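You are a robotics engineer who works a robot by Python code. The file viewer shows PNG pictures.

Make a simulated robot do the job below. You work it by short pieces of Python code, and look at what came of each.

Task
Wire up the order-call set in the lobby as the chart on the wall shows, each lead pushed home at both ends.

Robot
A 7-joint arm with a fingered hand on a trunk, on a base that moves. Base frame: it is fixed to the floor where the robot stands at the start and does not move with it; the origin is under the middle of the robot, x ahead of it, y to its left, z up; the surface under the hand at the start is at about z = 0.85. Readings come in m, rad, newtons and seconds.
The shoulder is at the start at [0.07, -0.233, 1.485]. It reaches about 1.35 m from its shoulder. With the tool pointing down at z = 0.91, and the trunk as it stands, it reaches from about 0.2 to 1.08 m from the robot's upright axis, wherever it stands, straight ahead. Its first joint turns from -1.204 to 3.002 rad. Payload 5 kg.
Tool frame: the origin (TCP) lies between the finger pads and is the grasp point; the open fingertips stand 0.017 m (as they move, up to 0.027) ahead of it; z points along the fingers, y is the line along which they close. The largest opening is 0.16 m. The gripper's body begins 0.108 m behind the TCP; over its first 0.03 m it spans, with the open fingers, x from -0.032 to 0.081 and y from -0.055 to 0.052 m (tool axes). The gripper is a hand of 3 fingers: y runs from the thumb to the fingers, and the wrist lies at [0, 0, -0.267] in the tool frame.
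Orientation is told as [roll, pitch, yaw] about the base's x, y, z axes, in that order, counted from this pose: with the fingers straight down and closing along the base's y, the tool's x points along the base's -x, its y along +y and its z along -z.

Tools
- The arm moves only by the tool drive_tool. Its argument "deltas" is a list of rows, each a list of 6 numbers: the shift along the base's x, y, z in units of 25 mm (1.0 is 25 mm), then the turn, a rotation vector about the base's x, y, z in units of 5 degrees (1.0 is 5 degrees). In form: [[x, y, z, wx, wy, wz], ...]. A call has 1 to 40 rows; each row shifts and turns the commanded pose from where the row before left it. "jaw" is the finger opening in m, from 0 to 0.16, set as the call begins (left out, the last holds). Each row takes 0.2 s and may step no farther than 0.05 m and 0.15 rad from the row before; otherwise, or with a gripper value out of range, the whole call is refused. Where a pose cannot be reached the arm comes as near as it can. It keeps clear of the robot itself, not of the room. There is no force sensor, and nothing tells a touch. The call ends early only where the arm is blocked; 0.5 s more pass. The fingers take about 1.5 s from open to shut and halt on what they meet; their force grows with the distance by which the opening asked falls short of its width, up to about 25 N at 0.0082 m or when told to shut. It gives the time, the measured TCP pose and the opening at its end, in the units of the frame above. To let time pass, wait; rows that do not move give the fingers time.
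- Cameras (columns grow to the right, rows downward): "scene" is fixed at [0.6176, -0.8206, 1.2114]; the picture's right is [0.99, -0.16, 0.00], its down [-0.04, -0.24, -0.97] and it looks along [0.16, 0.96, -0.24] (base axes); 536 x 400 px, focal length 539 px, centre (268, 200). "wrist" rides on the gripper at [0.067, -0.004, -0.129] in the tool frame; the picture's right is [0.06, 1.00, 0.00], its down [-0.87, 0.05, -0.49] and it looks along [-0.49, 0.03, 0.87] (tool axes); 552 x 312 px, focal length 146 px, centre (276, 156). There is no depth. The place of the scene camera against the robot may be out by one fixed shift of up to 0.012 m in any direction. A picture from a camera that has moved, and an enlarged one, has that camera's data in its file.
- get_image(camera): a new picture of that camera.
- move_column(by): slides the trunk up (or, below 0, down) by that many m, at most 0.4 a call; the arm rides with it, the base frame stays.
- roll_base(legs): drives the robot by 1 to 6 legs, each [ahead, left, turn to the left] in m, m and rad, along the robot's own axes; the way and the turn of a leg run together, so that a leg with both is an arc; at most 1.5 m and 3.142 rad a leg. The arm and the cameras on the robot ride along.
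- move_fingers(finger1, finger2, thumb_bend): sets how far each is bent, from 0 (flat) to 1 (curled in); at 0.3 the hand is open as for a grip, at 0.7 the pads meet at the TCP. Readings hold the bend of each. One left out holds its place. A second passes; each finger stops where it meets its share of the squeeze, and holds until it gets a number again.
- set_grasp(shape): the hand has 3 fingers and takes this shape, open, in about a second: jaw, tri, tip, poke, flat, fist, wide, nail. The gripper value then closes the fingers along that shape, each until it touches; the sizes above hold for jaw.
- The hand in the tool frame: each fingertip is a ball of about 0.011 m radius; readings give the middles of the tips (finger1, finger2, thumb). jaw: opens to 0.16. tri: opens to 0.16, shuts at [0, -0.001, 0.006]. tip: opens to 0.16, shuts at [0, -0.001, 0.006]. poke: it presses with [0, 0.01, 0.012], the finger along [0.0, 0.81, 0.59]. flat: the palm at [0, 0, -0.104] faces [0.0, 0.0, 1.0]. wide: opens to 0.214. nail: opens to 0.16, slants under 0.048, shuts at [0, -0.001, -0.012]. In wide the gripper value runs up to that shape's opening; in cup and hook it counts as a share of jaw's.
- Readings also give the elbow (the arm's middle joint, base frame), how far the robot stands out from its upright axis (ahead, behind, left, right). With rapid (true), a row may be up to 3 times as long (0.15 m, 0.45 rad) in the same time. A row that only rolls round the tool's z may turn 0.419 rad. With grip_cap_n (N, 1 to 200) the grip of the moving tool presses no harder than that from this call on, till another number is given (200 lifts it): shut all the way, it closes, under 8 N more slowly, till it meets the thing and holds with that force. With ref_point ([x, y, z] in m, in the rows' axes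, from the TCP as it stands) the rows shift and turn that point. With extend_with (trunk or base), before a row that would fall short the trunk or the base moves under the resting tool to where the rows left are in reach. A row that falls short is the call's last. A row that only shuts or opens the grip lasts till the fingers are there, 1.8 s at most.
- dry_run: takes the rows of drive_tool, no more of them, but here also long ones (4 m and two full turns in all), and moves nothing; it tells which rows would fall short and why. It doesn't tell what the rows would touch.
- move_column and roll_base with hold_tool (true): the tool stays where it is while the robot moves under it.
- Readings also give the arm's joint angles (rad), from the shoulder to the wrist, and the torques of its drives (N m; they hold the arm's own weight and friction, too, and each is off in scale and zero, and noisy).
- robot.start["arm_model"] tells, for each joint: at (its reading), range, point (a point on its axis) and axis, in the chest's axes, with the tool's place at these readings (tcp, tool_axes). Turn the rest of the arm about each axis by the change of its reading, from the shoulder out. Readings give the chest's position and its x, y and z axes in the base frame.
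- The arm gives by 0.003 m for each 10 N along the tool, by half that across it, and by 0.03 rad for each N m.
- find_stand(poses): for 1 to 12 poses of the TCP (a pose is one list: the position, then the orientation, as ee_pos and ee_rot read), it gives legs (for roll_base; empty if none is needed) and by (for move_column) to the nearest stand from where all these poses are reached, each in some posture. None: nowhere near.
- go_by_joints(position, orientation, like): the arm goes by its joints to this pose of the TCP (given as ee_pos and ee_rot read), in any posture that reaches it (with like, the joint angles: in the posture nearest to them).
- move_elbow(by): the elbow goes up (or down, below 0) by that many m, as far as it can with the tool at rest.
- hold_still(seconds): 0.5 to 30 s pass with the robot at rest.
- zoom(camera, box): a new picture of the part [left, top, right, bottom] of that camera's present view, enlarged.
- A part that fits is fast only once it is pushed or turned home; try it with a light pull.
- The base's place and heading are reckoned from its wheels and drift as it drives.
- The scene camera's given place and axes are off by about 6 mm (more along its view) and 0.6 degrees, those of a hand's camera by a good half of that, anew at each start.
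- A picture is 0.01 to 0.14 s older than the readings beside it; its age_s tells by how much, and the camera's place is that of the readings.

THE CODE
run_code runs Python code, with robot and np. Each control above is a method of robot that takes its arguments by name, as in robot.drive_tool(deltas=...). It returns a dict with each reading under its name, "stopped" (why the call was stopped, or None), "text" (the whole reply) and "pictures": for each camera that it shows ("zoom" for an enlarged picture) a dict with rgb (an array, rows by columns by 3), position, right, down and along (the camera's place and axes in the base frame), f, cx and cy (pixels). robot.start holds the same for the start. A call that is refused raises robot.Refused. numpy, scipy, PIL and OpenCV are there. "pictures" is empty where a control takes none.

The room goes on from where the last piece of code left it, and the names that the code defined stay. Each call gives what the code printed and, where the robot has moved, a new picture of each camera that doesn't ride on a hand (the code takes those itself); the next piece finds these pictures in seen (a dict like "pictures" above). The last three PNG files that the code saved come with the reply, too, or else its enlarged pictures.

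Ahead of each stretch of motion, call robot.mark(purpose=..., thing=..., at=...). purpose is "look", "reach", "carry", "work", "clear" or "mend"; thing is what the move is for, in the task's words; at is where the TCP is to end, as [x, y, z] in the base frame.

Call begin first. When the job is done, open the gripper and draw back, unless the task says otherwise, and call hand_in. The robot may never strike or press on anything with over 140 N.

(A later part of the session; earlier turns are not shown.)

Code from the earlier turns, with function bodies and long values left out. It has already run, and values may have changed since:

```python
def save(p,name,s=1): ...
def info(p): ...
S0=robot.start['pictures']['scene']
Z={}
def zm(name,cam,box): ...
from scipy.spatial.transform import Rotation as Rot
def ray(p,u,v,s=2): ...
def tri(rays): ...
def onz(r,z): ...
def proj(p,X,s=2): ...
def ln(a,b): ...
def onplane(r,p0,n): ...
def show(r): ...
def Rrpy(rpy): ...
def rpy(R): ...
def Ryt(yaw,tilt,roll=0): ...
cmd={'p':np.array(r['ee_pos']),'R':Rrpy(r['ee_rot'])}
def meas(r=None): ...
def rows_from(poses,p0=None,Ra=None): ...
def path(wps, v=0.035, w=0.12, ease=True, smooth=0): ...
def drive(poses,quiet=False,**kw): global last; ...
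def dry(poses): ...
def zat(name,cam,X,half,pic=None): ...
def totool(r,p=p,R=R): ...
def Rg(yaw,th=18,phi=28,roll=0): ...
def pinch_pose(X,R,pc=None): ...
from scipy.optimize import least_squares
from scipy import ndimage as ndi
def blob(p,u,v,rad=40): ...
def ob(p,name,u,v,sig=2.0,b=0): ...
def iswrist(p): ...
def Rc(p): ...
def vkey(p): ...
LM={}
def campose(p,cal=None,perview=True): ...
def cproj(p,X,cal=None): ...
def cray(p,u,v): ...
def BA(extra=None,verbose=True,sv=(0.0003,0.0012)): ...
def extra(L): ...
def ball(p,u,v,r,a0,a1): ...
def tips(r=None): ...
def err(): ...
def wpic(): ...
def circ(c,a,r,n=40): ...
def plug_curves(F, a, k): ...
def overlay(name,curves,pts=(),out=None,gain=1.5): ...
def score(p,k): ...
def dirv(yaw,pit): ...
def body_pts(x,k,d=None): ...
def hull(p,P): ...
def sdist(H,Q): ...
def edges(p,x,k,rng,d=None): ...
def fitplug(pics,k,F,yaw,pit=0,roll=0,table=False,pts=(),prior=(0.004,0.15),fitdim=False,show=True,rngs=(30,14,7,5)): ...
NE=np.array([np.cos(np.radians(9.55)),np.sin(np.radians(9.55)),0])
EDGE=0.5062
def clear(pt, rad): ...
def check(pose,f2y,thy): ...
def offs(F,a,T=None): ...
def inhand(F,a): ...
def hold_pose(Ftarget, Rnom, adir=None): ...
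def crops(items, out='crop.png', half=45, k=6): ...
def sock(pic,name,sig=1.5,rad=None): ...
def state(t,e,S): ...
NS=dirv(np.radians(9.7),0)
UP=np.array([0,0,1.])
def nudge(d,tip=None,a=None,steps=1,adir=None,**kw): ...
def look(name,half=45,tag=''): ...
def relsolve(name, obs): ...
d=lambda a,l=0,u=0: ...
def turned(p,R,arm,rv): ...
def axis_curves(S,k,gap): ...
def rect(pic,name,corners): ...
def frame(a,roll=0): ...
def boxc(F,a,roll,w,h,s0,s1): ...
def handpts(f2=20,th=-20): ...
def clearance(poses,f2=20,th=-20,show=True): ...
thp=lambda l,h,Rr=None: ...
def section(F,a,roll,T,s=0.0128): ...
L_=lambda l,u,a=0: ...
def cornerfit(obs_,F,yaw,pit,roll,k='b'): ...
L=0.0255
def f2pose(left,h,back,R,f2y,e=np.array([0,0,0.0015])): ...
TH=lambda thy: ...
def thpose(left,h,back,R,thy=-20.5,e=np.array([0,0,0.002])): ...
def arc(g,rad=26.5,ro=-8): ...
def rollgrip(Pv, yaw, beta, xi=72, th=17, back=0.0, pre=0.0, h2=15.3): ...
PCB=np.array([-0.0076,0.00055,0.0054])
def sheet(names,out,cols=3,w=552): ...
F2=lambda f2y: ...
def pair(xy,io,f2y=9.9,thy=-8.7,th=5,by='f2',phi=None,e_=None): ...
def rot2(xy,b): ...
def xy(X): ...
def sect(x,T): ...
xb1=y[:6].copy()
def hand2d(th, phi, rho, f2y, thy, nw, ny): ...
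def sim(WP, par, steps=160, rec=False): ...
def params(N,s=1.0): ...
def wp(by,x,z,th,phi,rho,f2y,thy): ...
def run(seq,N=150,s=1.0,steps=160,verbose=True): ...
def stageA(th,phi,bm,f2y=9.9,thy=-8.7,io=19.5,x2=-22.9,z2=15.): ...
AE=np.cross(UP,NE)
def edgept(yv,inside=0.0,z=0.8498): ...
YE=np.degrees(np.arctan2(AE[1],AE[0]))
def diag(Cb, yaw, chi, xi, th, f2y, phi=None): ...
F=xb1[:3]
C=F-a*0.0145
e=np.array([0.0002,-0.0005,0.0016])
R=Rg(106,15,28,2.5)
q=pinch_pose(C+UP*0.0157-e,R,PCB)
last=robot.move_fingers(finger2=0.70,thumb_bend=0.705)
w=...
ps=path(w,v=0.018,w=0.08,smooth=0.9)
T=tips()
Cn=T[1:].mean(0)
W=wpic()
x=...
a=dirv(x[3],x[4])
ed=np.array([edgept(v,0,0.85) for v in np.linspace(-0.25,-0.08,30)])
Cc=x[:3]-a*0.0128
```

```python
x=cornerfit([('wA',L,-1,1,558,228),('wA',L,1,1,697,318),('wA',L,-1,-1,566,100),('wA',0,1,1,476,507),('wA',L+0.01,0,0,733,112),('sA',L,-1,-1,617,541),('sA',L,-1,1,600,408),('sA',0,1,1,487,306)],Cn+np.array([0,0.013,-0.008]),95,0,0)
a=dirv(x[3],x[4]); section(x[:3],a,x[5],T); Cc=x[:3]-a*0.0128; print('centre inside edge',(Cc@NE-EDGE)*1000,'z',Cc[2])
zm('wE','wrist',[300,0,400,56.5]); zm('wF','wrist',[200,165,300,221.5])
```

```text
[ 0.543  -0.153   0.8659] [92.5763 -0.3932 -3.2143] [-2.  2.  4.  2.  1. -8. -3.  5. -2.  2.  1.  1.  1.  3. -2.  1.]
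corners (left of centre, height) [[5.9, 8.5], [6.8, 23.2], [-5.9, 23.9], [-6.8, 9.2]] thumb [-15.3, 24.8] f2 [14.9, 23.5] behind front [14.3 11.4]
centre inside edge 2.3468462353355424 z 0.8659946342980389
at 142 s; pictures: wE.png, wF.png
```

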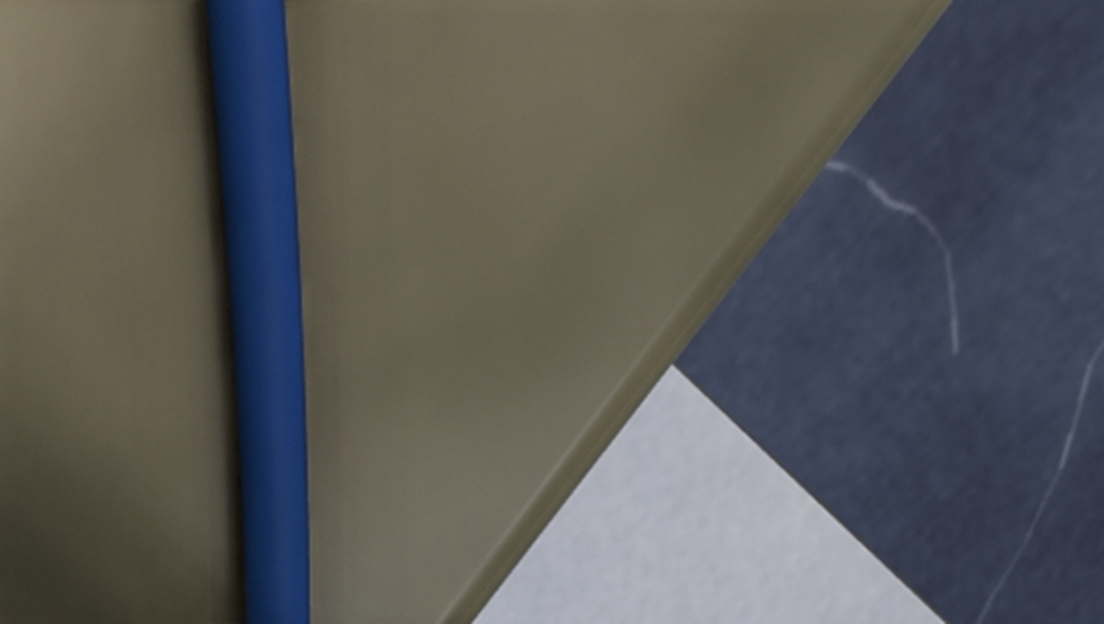

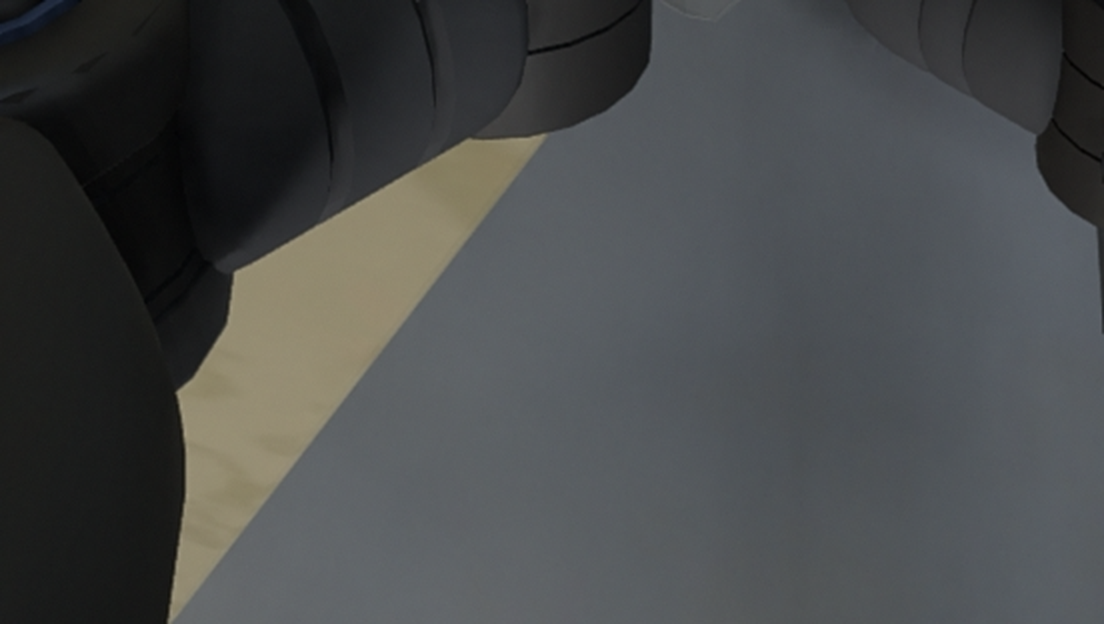

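```python
p,R=meas(); n_,u_=frame(a,x[5]); Bc=Cc-u_*0.00735
dR=Rot.from_rotvec(UP*np.radians(97.5-np.degrees(x[3]))).as_matrix()@Rot.from_rotvec(a*(-x[5])).as_matrix()
Bt=edgept(-0.158,0.0047,0.8498-0.0004)
pt=Bt+dR@(p-Bc)-(p-cmd['p'])*np.array([0.6,1,0.9]); q=(pt,dR@cmd['R']); print(check((pt+err(),q[1]),13,-13))
robot.mark(purpose='carry',thing='blue lead plug to the counter edge',at=pt.tolist())
drive(path([q],v=0.004,w=0.05),quiet=True)
W=wpic(); zat('wB','wrist',Bt+UP*0.007,36,W); zat('sB','scene',Bt+UP*0.008,40,S0)
T=tips(); print((T@NE-EDGE)*1000,T[:,2])
```

```text
{'f1': 14.8, 'f1nA': 14.5, 'f1nB': 11.1, 'f2': 8.9, 'f2nA': 8.3, 'f2nB': 15.1, 'th': 3.6, 'thnA': 0.5, 'thnB': 3.9}
err mm [-1.6 -1.1  3. ] deg [ 0.22  0.05 -0.16]
[ -1.3758 -10.8806  20.4487] [0.8757 0.8661 0.8645]
at 144 s; pictures: scene, wB.png, sB.png
```

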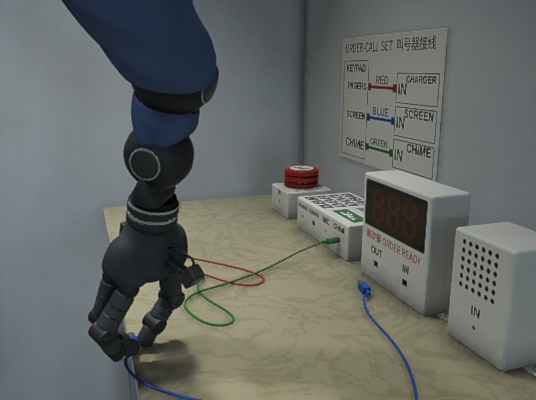

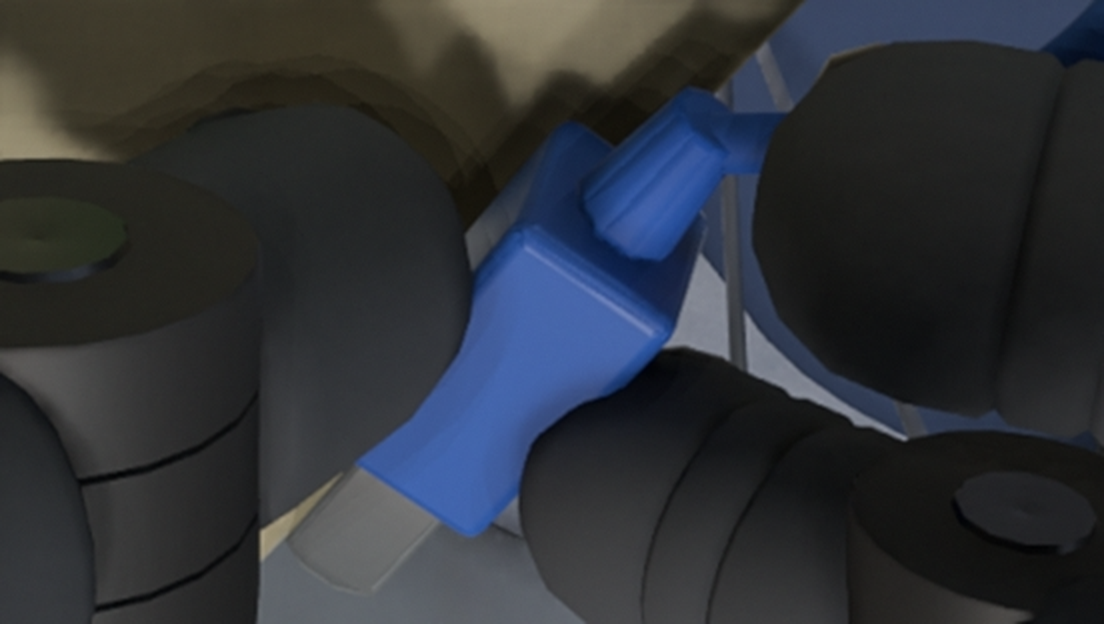

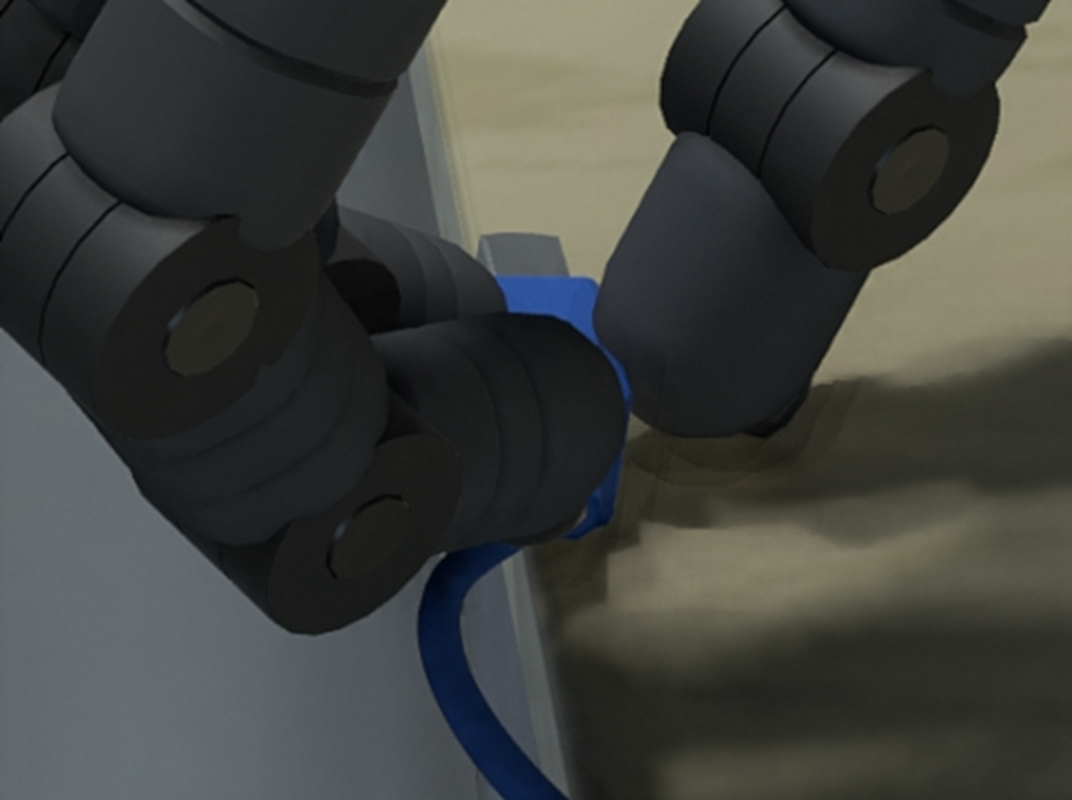

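```python
def edgerep(x):
    a_=dirv(x[3],x[4]); n,u=frame(a_,x[5])
    for s in(0,0.0128,0.0255):
        c=x[:3]-a_*s; print('s',s,[np.round([((c+n*i*0.00635+u*j*0.00735)@NE-EDGE)*1000,((c+n*i*0.00635+u*j*0.00735)[2]-0.8498)*1000],1).tolist() for i,j in((1,-1),(-1,-1),(-1,1))],'(BL,BR,TR)')
x=cornerfit([('wB',L,-1,1,527,226),('wB',L,1,1,668,337),('wB',L,-1,-1,570,122),('wB',0,1,1,474,536),('wB',L+0.01,0,0,717,122),('sB',L,-1,-1,608,522),('sB',L,-1,1,631,392),('sB',0,-1,1,596,280)],Bt+np.array([0,0.013,0.007]),97,0,5)
edgerep(x)
if (x[:3]-dirv(x[3],x[4])*0.0128)@NE-EDGE>0.003:
    robot.mark(purpose='reach',thing='blue lead plug: grip across its diagonal',at=(Bt+UP*0.007).tolist())
    last=robot.move_fingers(finger2=0.635,thumb_bend=0.678); print(last['fingertips'],last['bend'])
    W=wpic(); zat('wA','wrist',Bt+UP*0.007,36,W); zat('sA','scene',Bt+UP*0.008,40,S0)
    T=tips(); print((T@NE-EDGE)*1000,T[:,2])
```

```text
[ 0.5416 -0.146   0.8595] [102.2911  -0.1449  11.8582] [-2.  6.  9.  1.  4. -5. -1.  9. -5.  6.  8.  9.  7.  7.  3.  3.]
s 0 [[-4.1, 3.8], [8.3, 1.2], [11.4, 15.6]] (BL,BR,TR)
s 0.0128 [[-3.5, 3.9], [9.0, 1.3], [12.0, 15.7]] (BL,BR,TR)
s 0.0255 [[-2.9, 3.9], [9.6, 1.3], [12.6, 15.7]] (BL,BR,TR)
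[[0.0148, 0.0235, -0.0122], [-0.0148, 0.0246, 0.0069], [-0.0007, -0.0134, 0.0069]] [0.69, 0.63, 0.7]
[  0.2579 -18.1456  21.384 ] [0.8772 0.8672 0.8649]
at 145 s; pictures: scene, wA.png, sA.png
```

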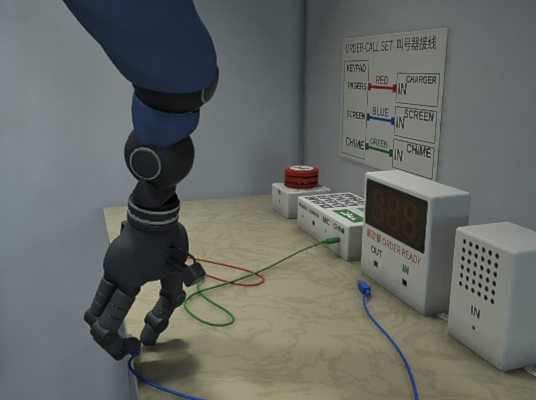

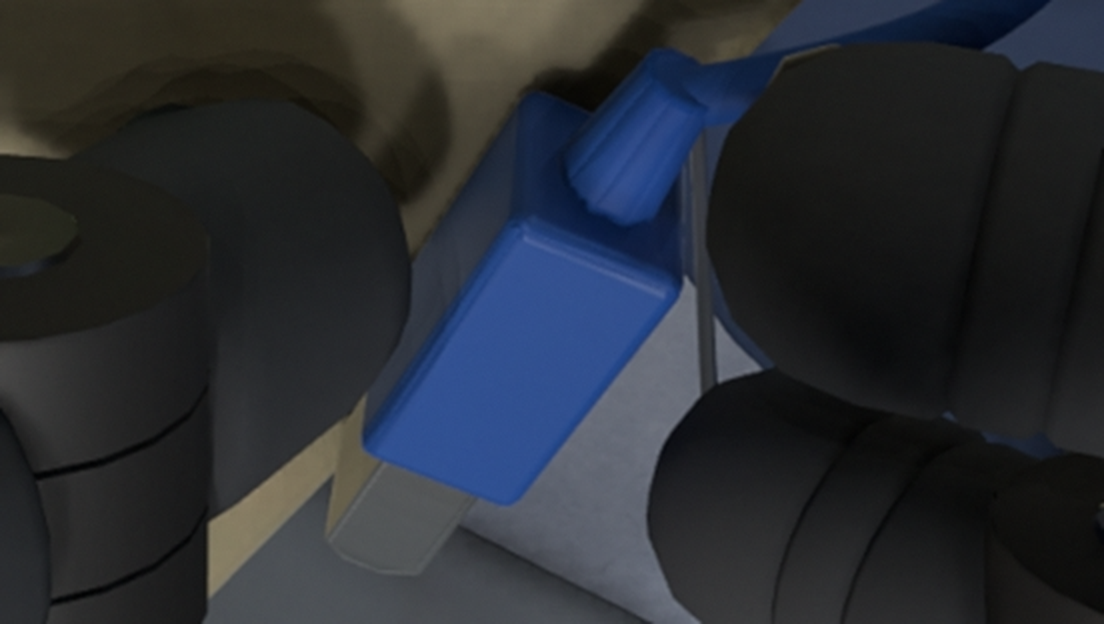

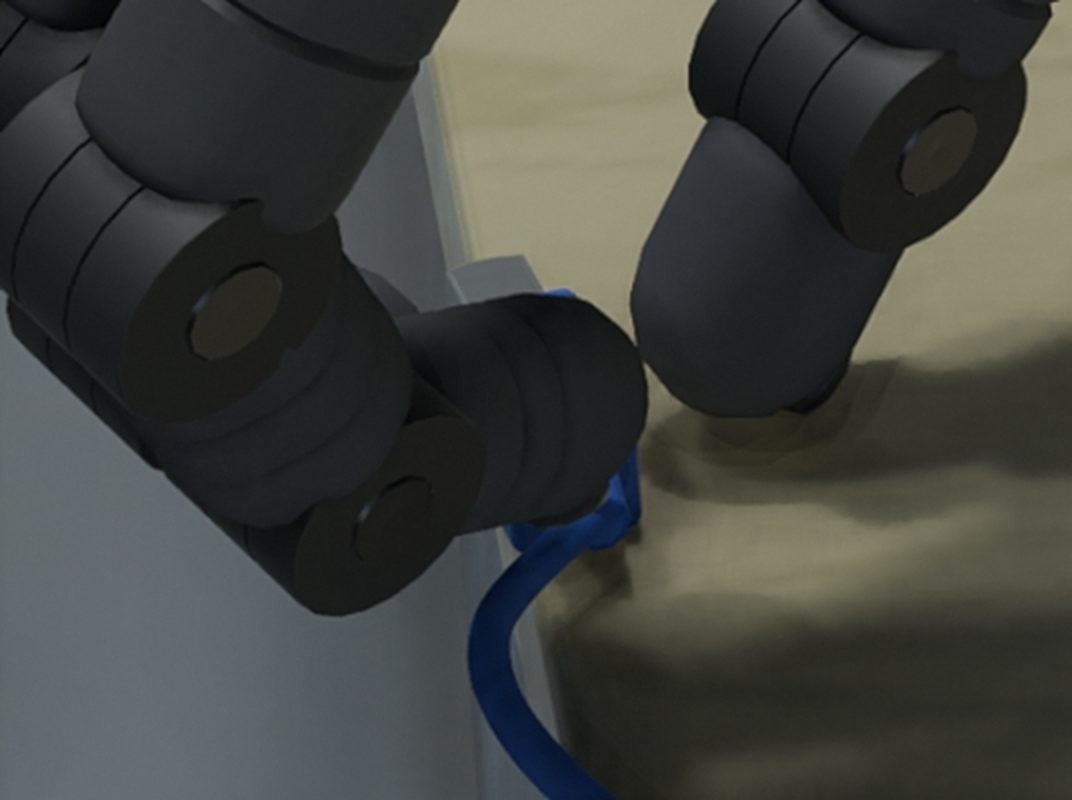

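```python
x=cornerfit([('wA',L,-1,1,520,218),('wA',L,1,1,680,283),('wA',L,-1,-1,527,94),('wA',0,1,1,510,505),('wA',0,-1,1,364,443),('wA',L+0.01,0,0,682,82),('sA',L,-1,-1,640,524),('sA',L,1,-1,516,551),('sA',0,-1,1,570,291)],Bt+np.array([0,0.013,0.007]),107,0,-5)
edgerep(x)
def tipfit(nm,which,show=True):
    # true (y,z) of a tip in the tool frame from its outline in a wrist zoom
    p=Z[nm]; o,Rc_=campose(p); pp,R=meas(); t=np.array(last['fingertips'][which]); t[0]=[0.015,-0.0147,0][which]; rad=[0.0105,0.0105,0.0116][which]
    g=np.asarray(p['rgb']).astype(float); ang=np.radians(np.linspace(*{1:(150,265),2:(-75,45)}[which],40))
    for it,rg in enumerate((40,14)):
        X=pp+R@t; c=(X-o)/np.linalg.norm(X-o); al=np.arcsin(rad/np.linalg.norm(X-o)); e1=Rc_[:,0]-c*(c@Rc_[:,0]); e1/=np.linalg.norm(e1); e2=np.cross(c,e1); uc=cproj(p,X); D=[];P_=[]
        for k in ang:
            uv=cproj(p,o+c*np.cos(al)+np.sin(al)*(e1*np.cos(k)+e2*np.sin(k))); dn=(uv-uc)/np.linalg.norm(uv-uc); tt=np.arange(-rg,rg,0.5); q=(uv+np.outer(tt,dn))/2-0.5
            if q.min()<0 or q[:,0].max()>g.shape[1]-1 or q[:,1].max()>g.shape[0]-1: continue
            v=np.array([ndi.gaussian_filter1d(ndi.map_coordinates(g[...,j],[q[:,1],q[:,0]],order=1),3,order=1) for j in range(3)]); m=np.linalg.norm(v,axis=0); i=m.argmax()
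            if m[i]>0.9: P_.append(uv+dn*tt[i]); D.append(cray(p,*(uv+dn*tt[i]))[1])
        D=np.array(D)
        def res(z):
            X=pp+R@np.r_[t[0],z]; return np.r_[(np.linalg.norm(np.cross(X-o,D),axis=1)-rad)*1e4,(z[1]-0.0055)*300]
        s=least_squares(res,t[1:],loss='cauchy',x_scale=1e-3); t[1:]=s.x
    if show: print(['f1','f2','thumb'][which],np.round(t*1000,1),'n',len(D),'med',round(float(np.median(np.abs(s.fun)))/10,2))
    return t
t2=tipfit('wA',1); t1=tipfit('wA',2)
p,R=meas(); T=np.array([T[0],p+R@t2,p+R@t1]); a=dirv(x[3],x[4]); section(x[:3],a,x[5],T)
for n in('wA','sA'): overlay(n,boxc(x[:3],a,x[5],0.0127,0.0147,0,-L)+boxc(x[:3],a,x[5],0.008,0.012,0,0.013)+[ed],[(T[1],0.0105),(T[2],0.0116)])
```

```text
[ 0.5405 -0.1465  0.8569] [109.0566  -0.7884   1.8763] [-3.  3.  2. 10.  9. -8.  2.  9. -4. 11. -2.  1.  8. 12. 10. 11.  6.  6.]
s 0 [[-4.0, -0.0], [8.5, -0.5], [9.0, 14.2]] (BL,BR,TR)
s 0.0128 [[-1.9, 0.1], [10.6, -0.3], [11.1, 14.4]] (BL,BR,TR)
s 0.0255 [[0.2, 0.3], [12.7, -0.1], [13.2, 14.6]] (BL,BR,TR)
f2 [-14.7  23.8   7.7] n 40 med 0.05
thumb [  0.  -15.8  11.1] n 37 med 0.06
corners (left of centre, height) [[6.6, 0.1], [6.1, 14.8], [-6.6, 14.4], [-6.1, -0.3]] thumb [-19.5, 11.0] f2 [22.3, 16.6] behind front [12.5  9.5]
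at 145 s; pictures: wA_o.png, sA_o.png
```

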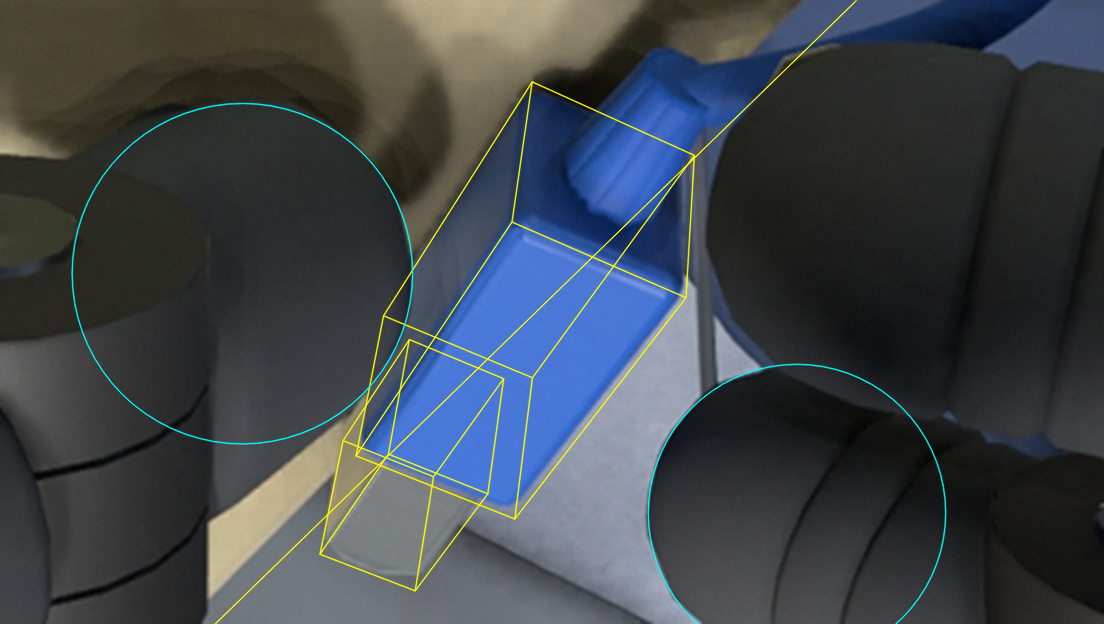

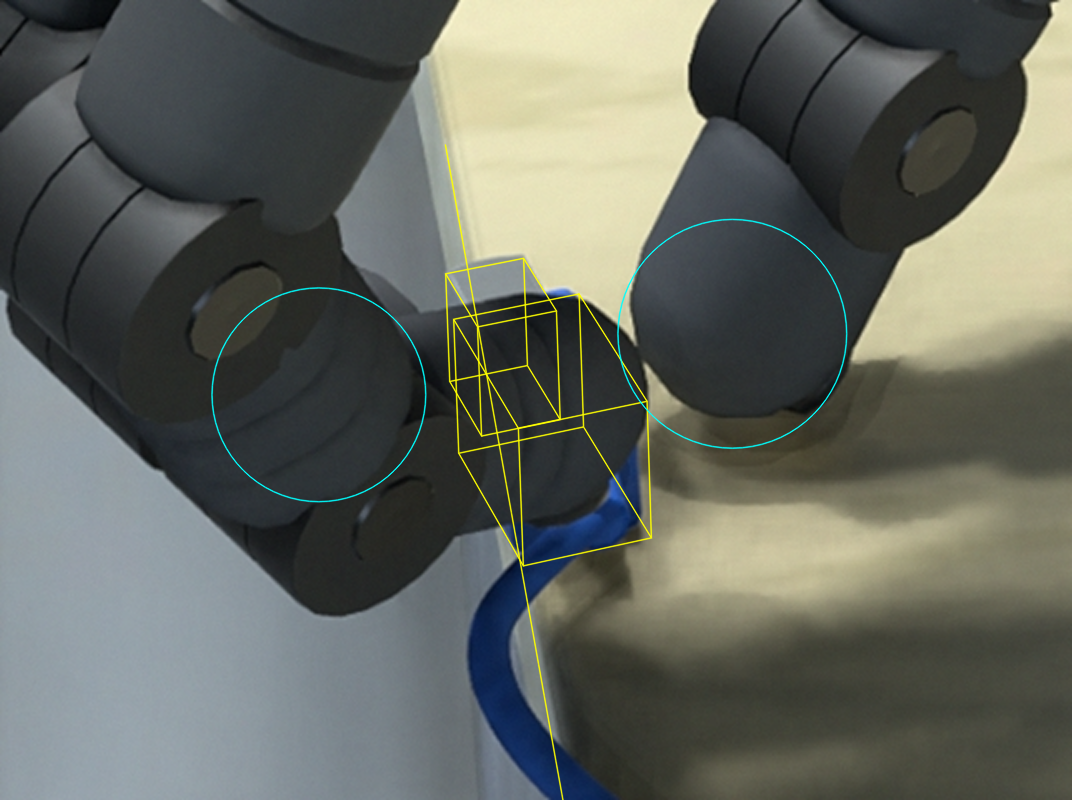

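```python
E0=x[:3]-a*0.016; E0=E0-NE*(E0@NE-EDGE-0.0013); E0[2]=0.8498
def uz(X): return np.round([(X-E0)@NE*1000,(X[2]-E0[2])*1000,(X-E0)@AE*1000],1)
TT=np.array([0,-0.016,0.0053]); FF=np.array([-0.0147,0.0238,0.0058])
def epose(u,z,rho,th=14,phi=22,yaw=None,s=0,tip=None):
    R=Rg(YE if yaw is None else yaw,th,phi,rho); return (E0+NE*u/1000+UP*z/1000+AE*s/1000-R@(TT if tip is None else tip)-e,R)
e=np.array([-0.001,-0.0007,0.0026])
print('now',uz(p+R@TT),uz(p+R@FF))
w=[epose(23,19,-10,14,28,s=2),epose(22,22.3,-25,14,25,s=1),epose(20.3,23.5,-38,14,23),epose(18.8,23.6,-46)]
for q in w+[epose(16.3,23.3,-46)]: print(uz(q[0]+e+q[1]@FF),check((q[0]+e-NE*0.0013,q[1]),23.8,-16))
robot.mark(purpose='reach',thing='blue lead plug: grip across its diagonal',at=w[-1][0].tolist())
drive(path(w,v=0.01,w=0.08),quiet=True)
p,R=meas(); print('thumb',uz(p+R@TT),'f2',uz(p+R@FF))
W=wpic(); zat('wA','wrist',Bt+UP*0.007,36,W); zat('sA','scene',Bt+UP*0.004,36,S0)
```

```text
now [22.8 16.5  8.3] [-18.6  18.4  -0.7]
[-18.1   9.9  -3.4] {'f1': 12.9, 'f1nA': 12.3, 'f1nB': 10.6, 'f2': 9.9, 'f2nA': 12.7, 'f2nB': 18.7, 'th': 7.9, 'thnA': 7.4, 'thnB': 8.9}
[-15.8   3.2  -2.3] {'f1': 9.4, 'f1nA': 9.1, 'f1nB': 8.7, 'f2': 5.5, 'f2nA': 7.0, 'f2nB': 12.7, 'th': 11.1, 'thnA': 13.8, 'thnB': 14.0}
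[-12.5  -3.4  -1.8] {'f1': 4.8, 'f1nA': 4.8, 'f1nB': 5.6, 'f2': 1.9, 'f2nA': 1.1, 'f2nB': 6.5, 'th': 12.2, 'thnA': 18.2, 'thnB': 17.4}
[-10.1  -7.5  -1.1] {'f1': 1.8, 'f1nA': 2.0, 'f1nB': 3.3, 'f2': -0.6, 'f2nA': -2.6, 'f2nB': 2.4, 'th': 12.3, 'thnA': 20.4, 'thnB': 19.0}
[-12.6  -7.8  -1.1] {'f1': 3.7, 'f1nA': 2.8, 'f1nB': 3.0, 'f2': 1.9, 'f2nA': -0.1, 'f2nB': 4.9, 'th': 12.0, 'thnA': 20.1, 'thnB': 18.7}
err mm [-3.2 -0.9  3.2] deg [ 0.06  0.4  -0.07]
thumb [16.7 24.1  0.1] f2 [-12.4  -6.7  -0.9]
at 149 s; pictures: scene, wA.png, sA.png
```

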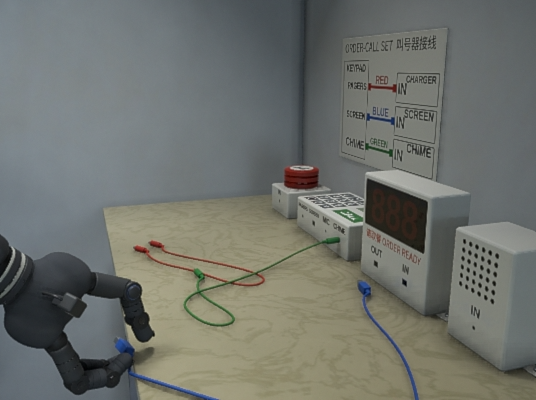

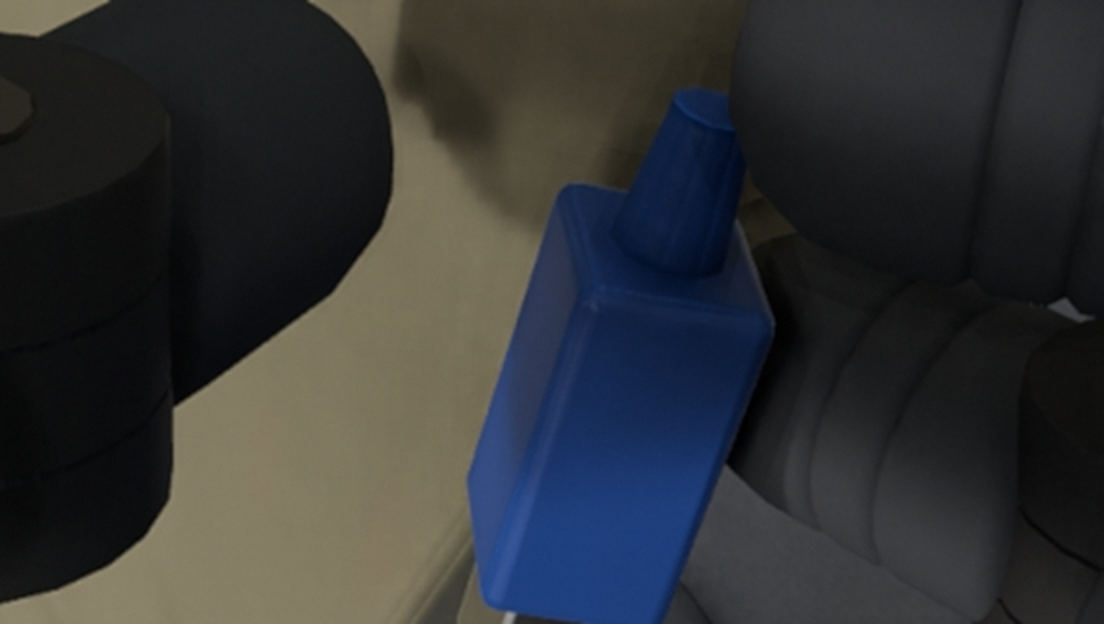

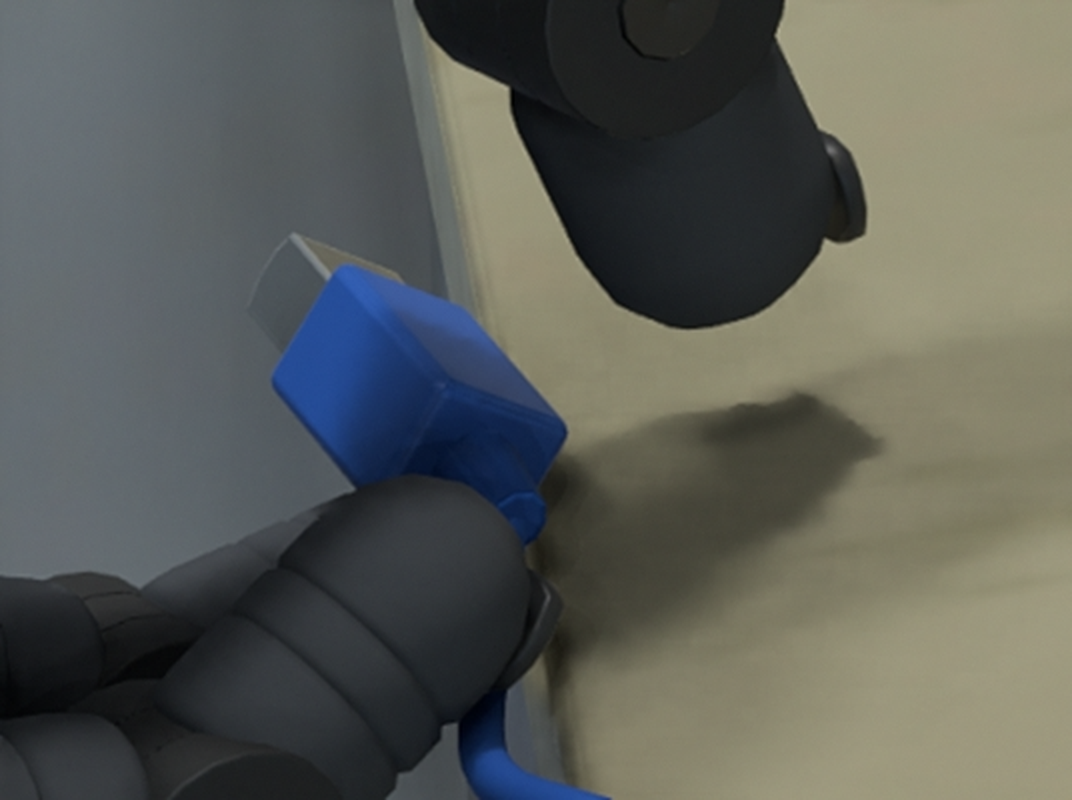

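```python
W=wpic(); zat('wB','wrist',Bt+UP*0.003-NE*0.008,50,W); zat('sB','scene',Bt-UP*0.004,70,S0); save(W,'wrist_now.png',2)
x=cornerfit([('wA',L,-1,1,590,300),('wA',L,1,1,773,318),('wA',L,-1,-1,565,185),('wA',0,-1,1,487,606),('wA',0,-1,-1,469,476),('wA',L+0.01,0,0,708,108),('sA',L,-1,-1,567,433),('sA',L,-1,1,440,385),('sA',0,1,1,273,382),('sA',0,-1,1,343,265),('sA',L+0.01,0,0,520,518)],Bt+np.array([-0.015,0.013,0.007]),115,0,-55)
edgerep(x); a=dirv(x[3],x[4]); p,R=meas(); T=np.array([p+R@np.array([0.0148,0.0235,-0.0122]),p+R@FF,p+R@TT])
n,u=frame(a,x[5])
for nm,t in zip(('f1','f2','th'),T): print(nm,'left/up/behind',np.round([(t-x[:3])@n*1000,(t-x[:3])@u*1000,-(t-x[:3])@a*1000],1))
```

```text
[ 0.5285 -0.1523  0.8587] [115.5193  -0.4056 -53.4366] [ -5.  -5.   5.   9.  -4. -12.  -4.   9.  -1.   3.   4.   2.   7.  -0.   4.  -2.  -1.   7.  -1.   3.  -4.   0.]
s 0 [[-8.2, -0.5], [-1.0, 9.7], [-12.4, 18.4]] (BL,BR,TR)
s 0.0128 [[-4.7, -0.4], [2.5, 9.8], [-8.8, 18.5]] (BL,BR,TR)
s 0.0255 [[-1.2, -0.4], [6.0, 9.8], [-5.3, 18.6]] (BL,BR,TR)
f1 left/up/behind [ 7.8 10.  41.9]
f2 left/up/behind [15.2 -5.9 12.1]
th left/up/behind [-26.3 -10.3  19.3]
at 149 s; pictures: wB.png, sB.png, wrist_now.png
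```

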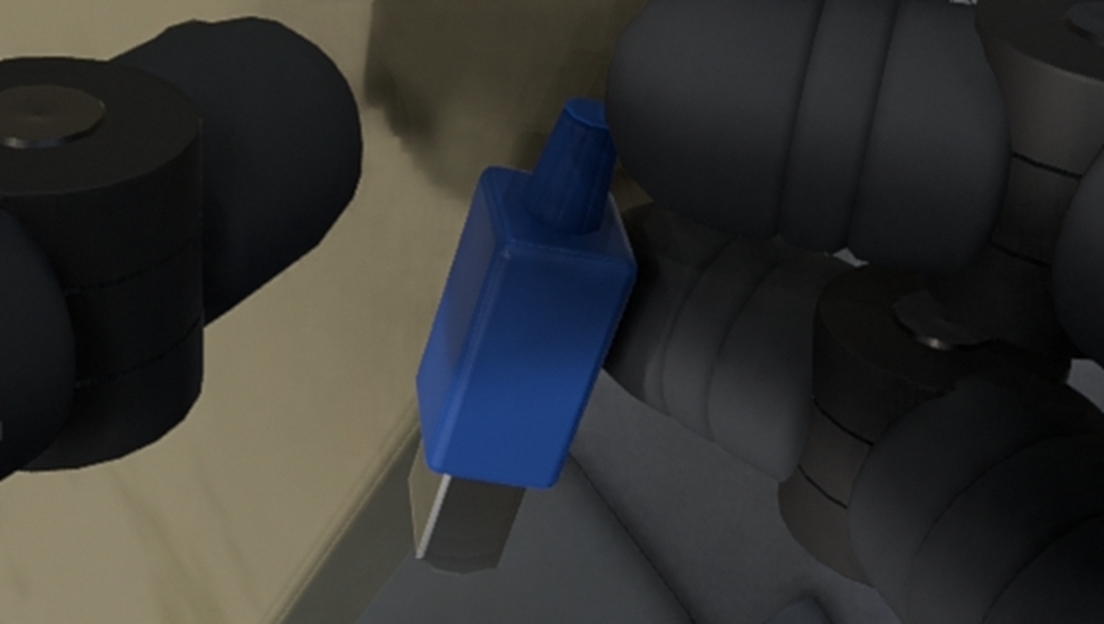

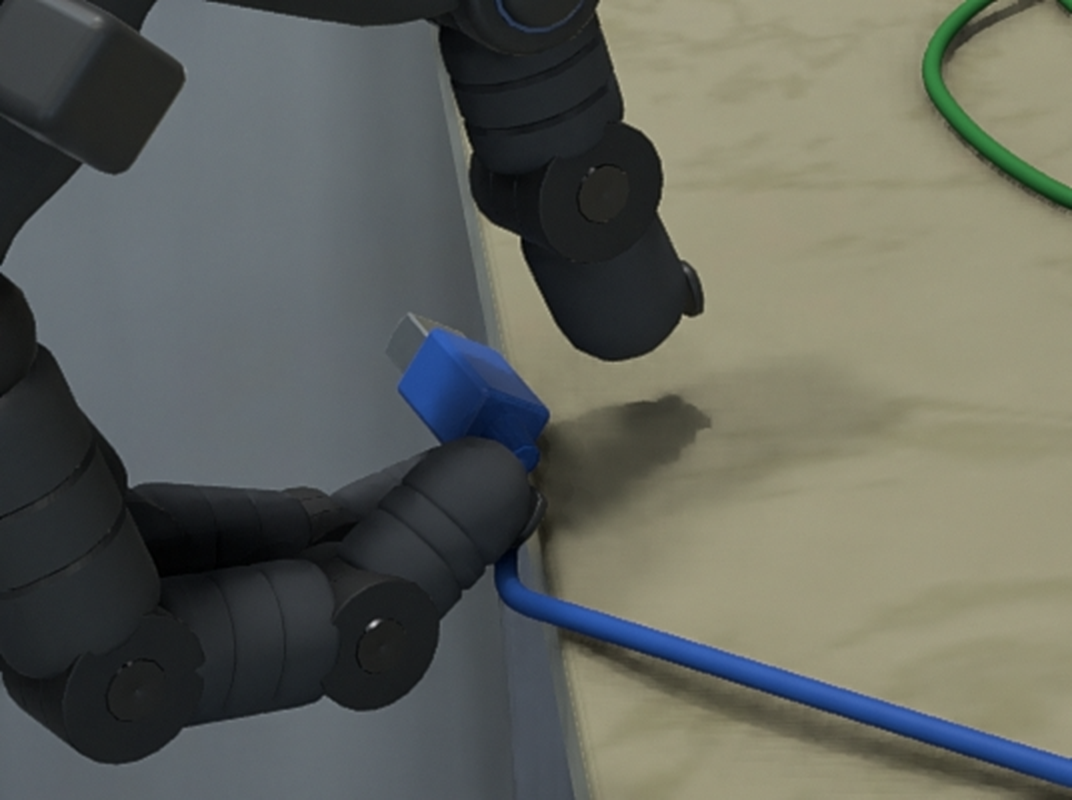

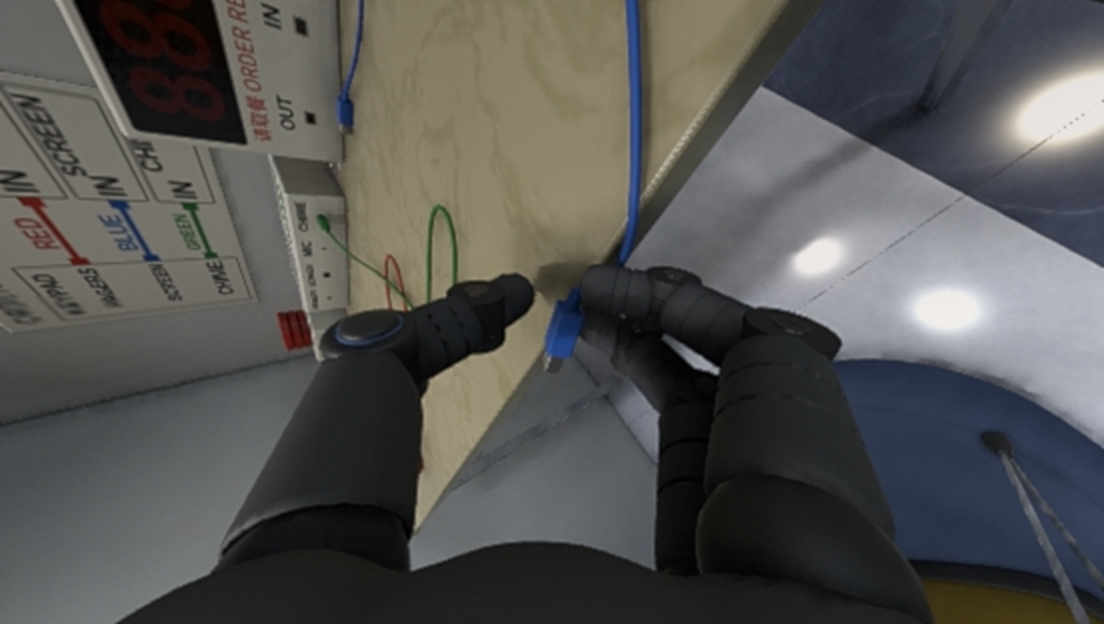

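```python
w=[epose(-11.6,-7.5,-46,th,22,s=-1.1,tip=FF) for th in(8,2)]
for q in w: print(uz(q[0]+e+q[1]@TT),check((q[0]+e-NE*0.0013,q[1]),23.8,-16))
robot.mark(purpose='mend',thing='blue lead plug: let it settle upright',at=w[-1][0].tolist())
drive(path(w,v=0.002,w=0.035),quiet=True)
p,R=meas(); print('thumb',uz(p+R@TT),'f2',uz(p+R@FF))
W=wpic(); zat('wA','wrist',Bt+UP*0.007-NE*0.004,40,W); zat('sA','scene',Bt+UP*0.002,45,S0)
```

```text
[17.4 23.5  0.1] {'f1': 6.2, 'f1nA': 4.4, 'f1nB': 5.5, 'f2': 0.9, 'f2nA': -1.0, 'f2nB': 3.3, 'th': 12.2, 'thnA': 20.3, 'thnB': 18.1}
[17.5 23.4  0.2] {'f1': 9.2, 'f1nA': 6.5, 'f1nB': 7.9, 'f2': 0.9, 'f2nA': -0.7, 'f2nB': 2.7, 'th': 12.1, 'thnA': 20.3, 'thnB': 17.3}
err mm [-0.5 -1.2  3.4] deg [-0.18  0.17  0.03]
thumb [17.9 24.1 -0.4] f2 [-11.3  -6.7  -1.8]
at 152 s; pictures: scene, wA.png, sA.png
```

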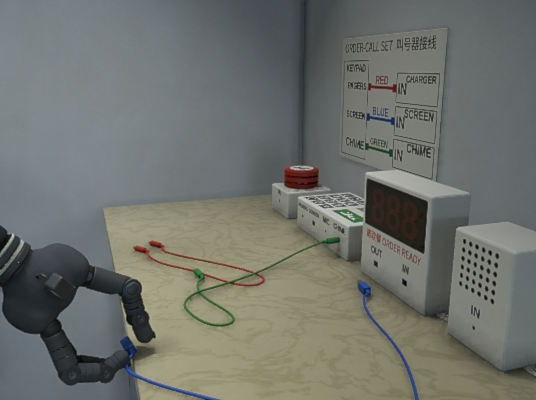

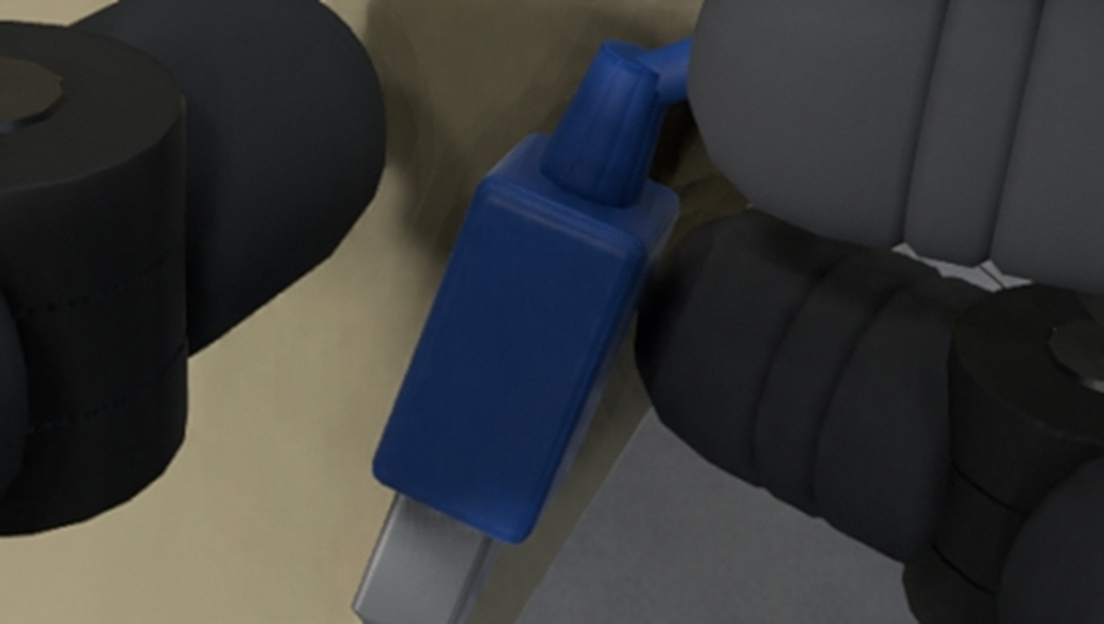

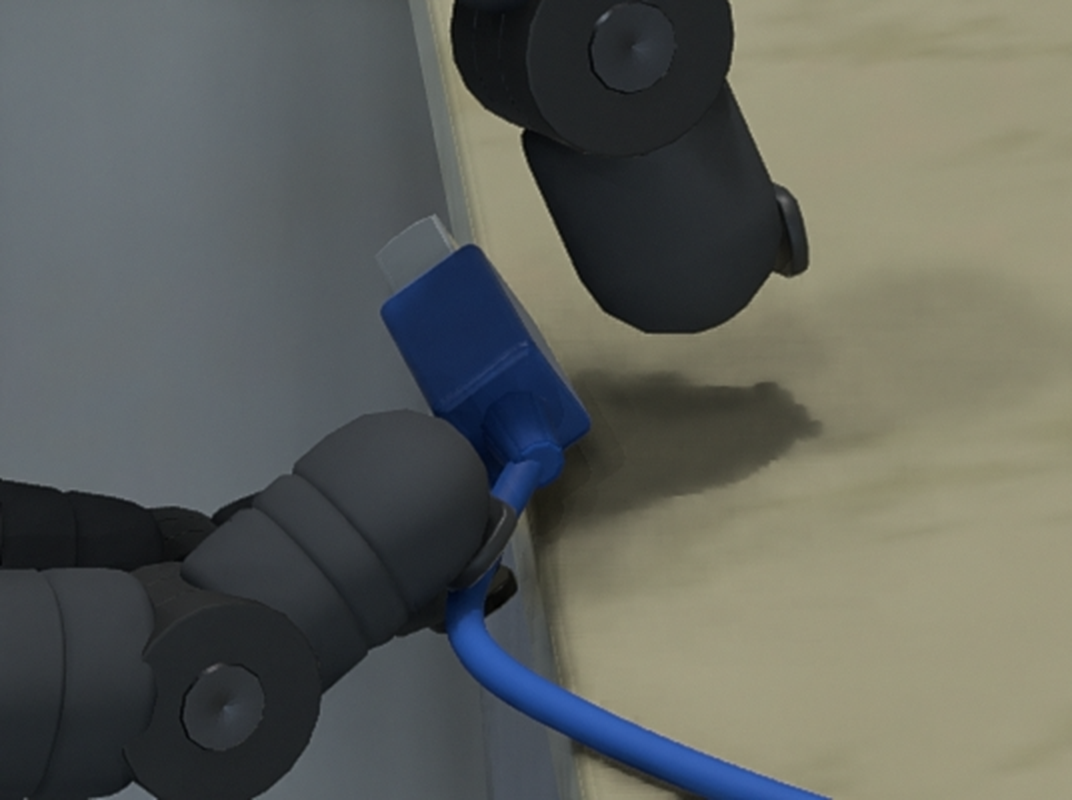

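```python
x=cornerfit([('wA',L,-1,1,481,185),('wA',L,1,1,642,245),('wA',L,-1,-1,535,134),('wA',L,1,-1,678,197),('wA',0,-1,1,375,472),('wA',0,1,1,521,543),('wA',L+0.01,0,0,632,58),('sA',L,-1,-1,590,428),('sA',L,-1,1,530,345),('sA',0,1,1,381,310),('sA',0,-1,1,473,244),('sA',L+0.01,0,0,538,466)],Bt+np.array([-0.005,0.013,0.007]),110,0,-30)
edgerep(x)
w=[epose(-12.0,-7.8,-46,th,22,s=-1.1,tip=FF) for th in(-6,-15)]
for q in w: print(uz(q[0]+e+q[1]@TT),check((q[0]+e-NE*0.0013,q[1]),23.8,-16))
drive(path(w,v=0.002,w=0.04),quiet=True)
p,R=meas(); print('thumb',uz(p+R@TT),'f2',uz(p+R@FF))
W=wpic(); zat('wA','wrist',Bt+UP*0.007-NE*0.002,40,W); zat('sA','scene',Bt+UP*0.002,45,S0)
```

```text
[ 0.5342 -0.1479  0.8586] [109.0197  -0.2602 -27.1106] [-1. -6.  0.  6. -1. -9.  5. -7. -7. 11. -3. 10.  3.  0.  5.  6.  1. -0. -0.  3. -0.  3.  2. -1.]
s 0 [[-6.2, -0.6], [4.9, 5.2], [-1.7, 18.2]] (BL,BR,TR)
s 0.0128 [[-4.1, -0.6], [7.1, 5.2], [0.4, 18.3]] (BL,BR,TR)
s 0.0255 [[-2.0, -0.5], [9.1, 5.3], [2.5, 18.4]] (BL,BR,TR)
[17.2 23.   0.2] {'f1': 13.0, 'f1nA': 9.3, 'f1nB': 11.4, 'f2': 1.3, 'f2nA': 0.3, 'f2nB': 2.6, 'th': 11.6, 'thnA': 20.2, 'thnB': 16.2}
[17.4 22.8  0.3] {'f1': 16.8, 'f1nA': 12.3, 'f1nB': 15.8, 'f2': 1.2, 'f2nA': 1.2, 'f2nB': 2.3, 'th': 11.5, 'thnA': 20.6, 'thnB': 15.4}
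err mm [ 1.4 -3.7 -0.4] deg [6.46 2.81 5.8 ]
thumb [18.9 20.  -2.3] f2 [-11.3  -9.9  -3.1]
at 154 s; pictures: scene, wA.png, sA.png
```

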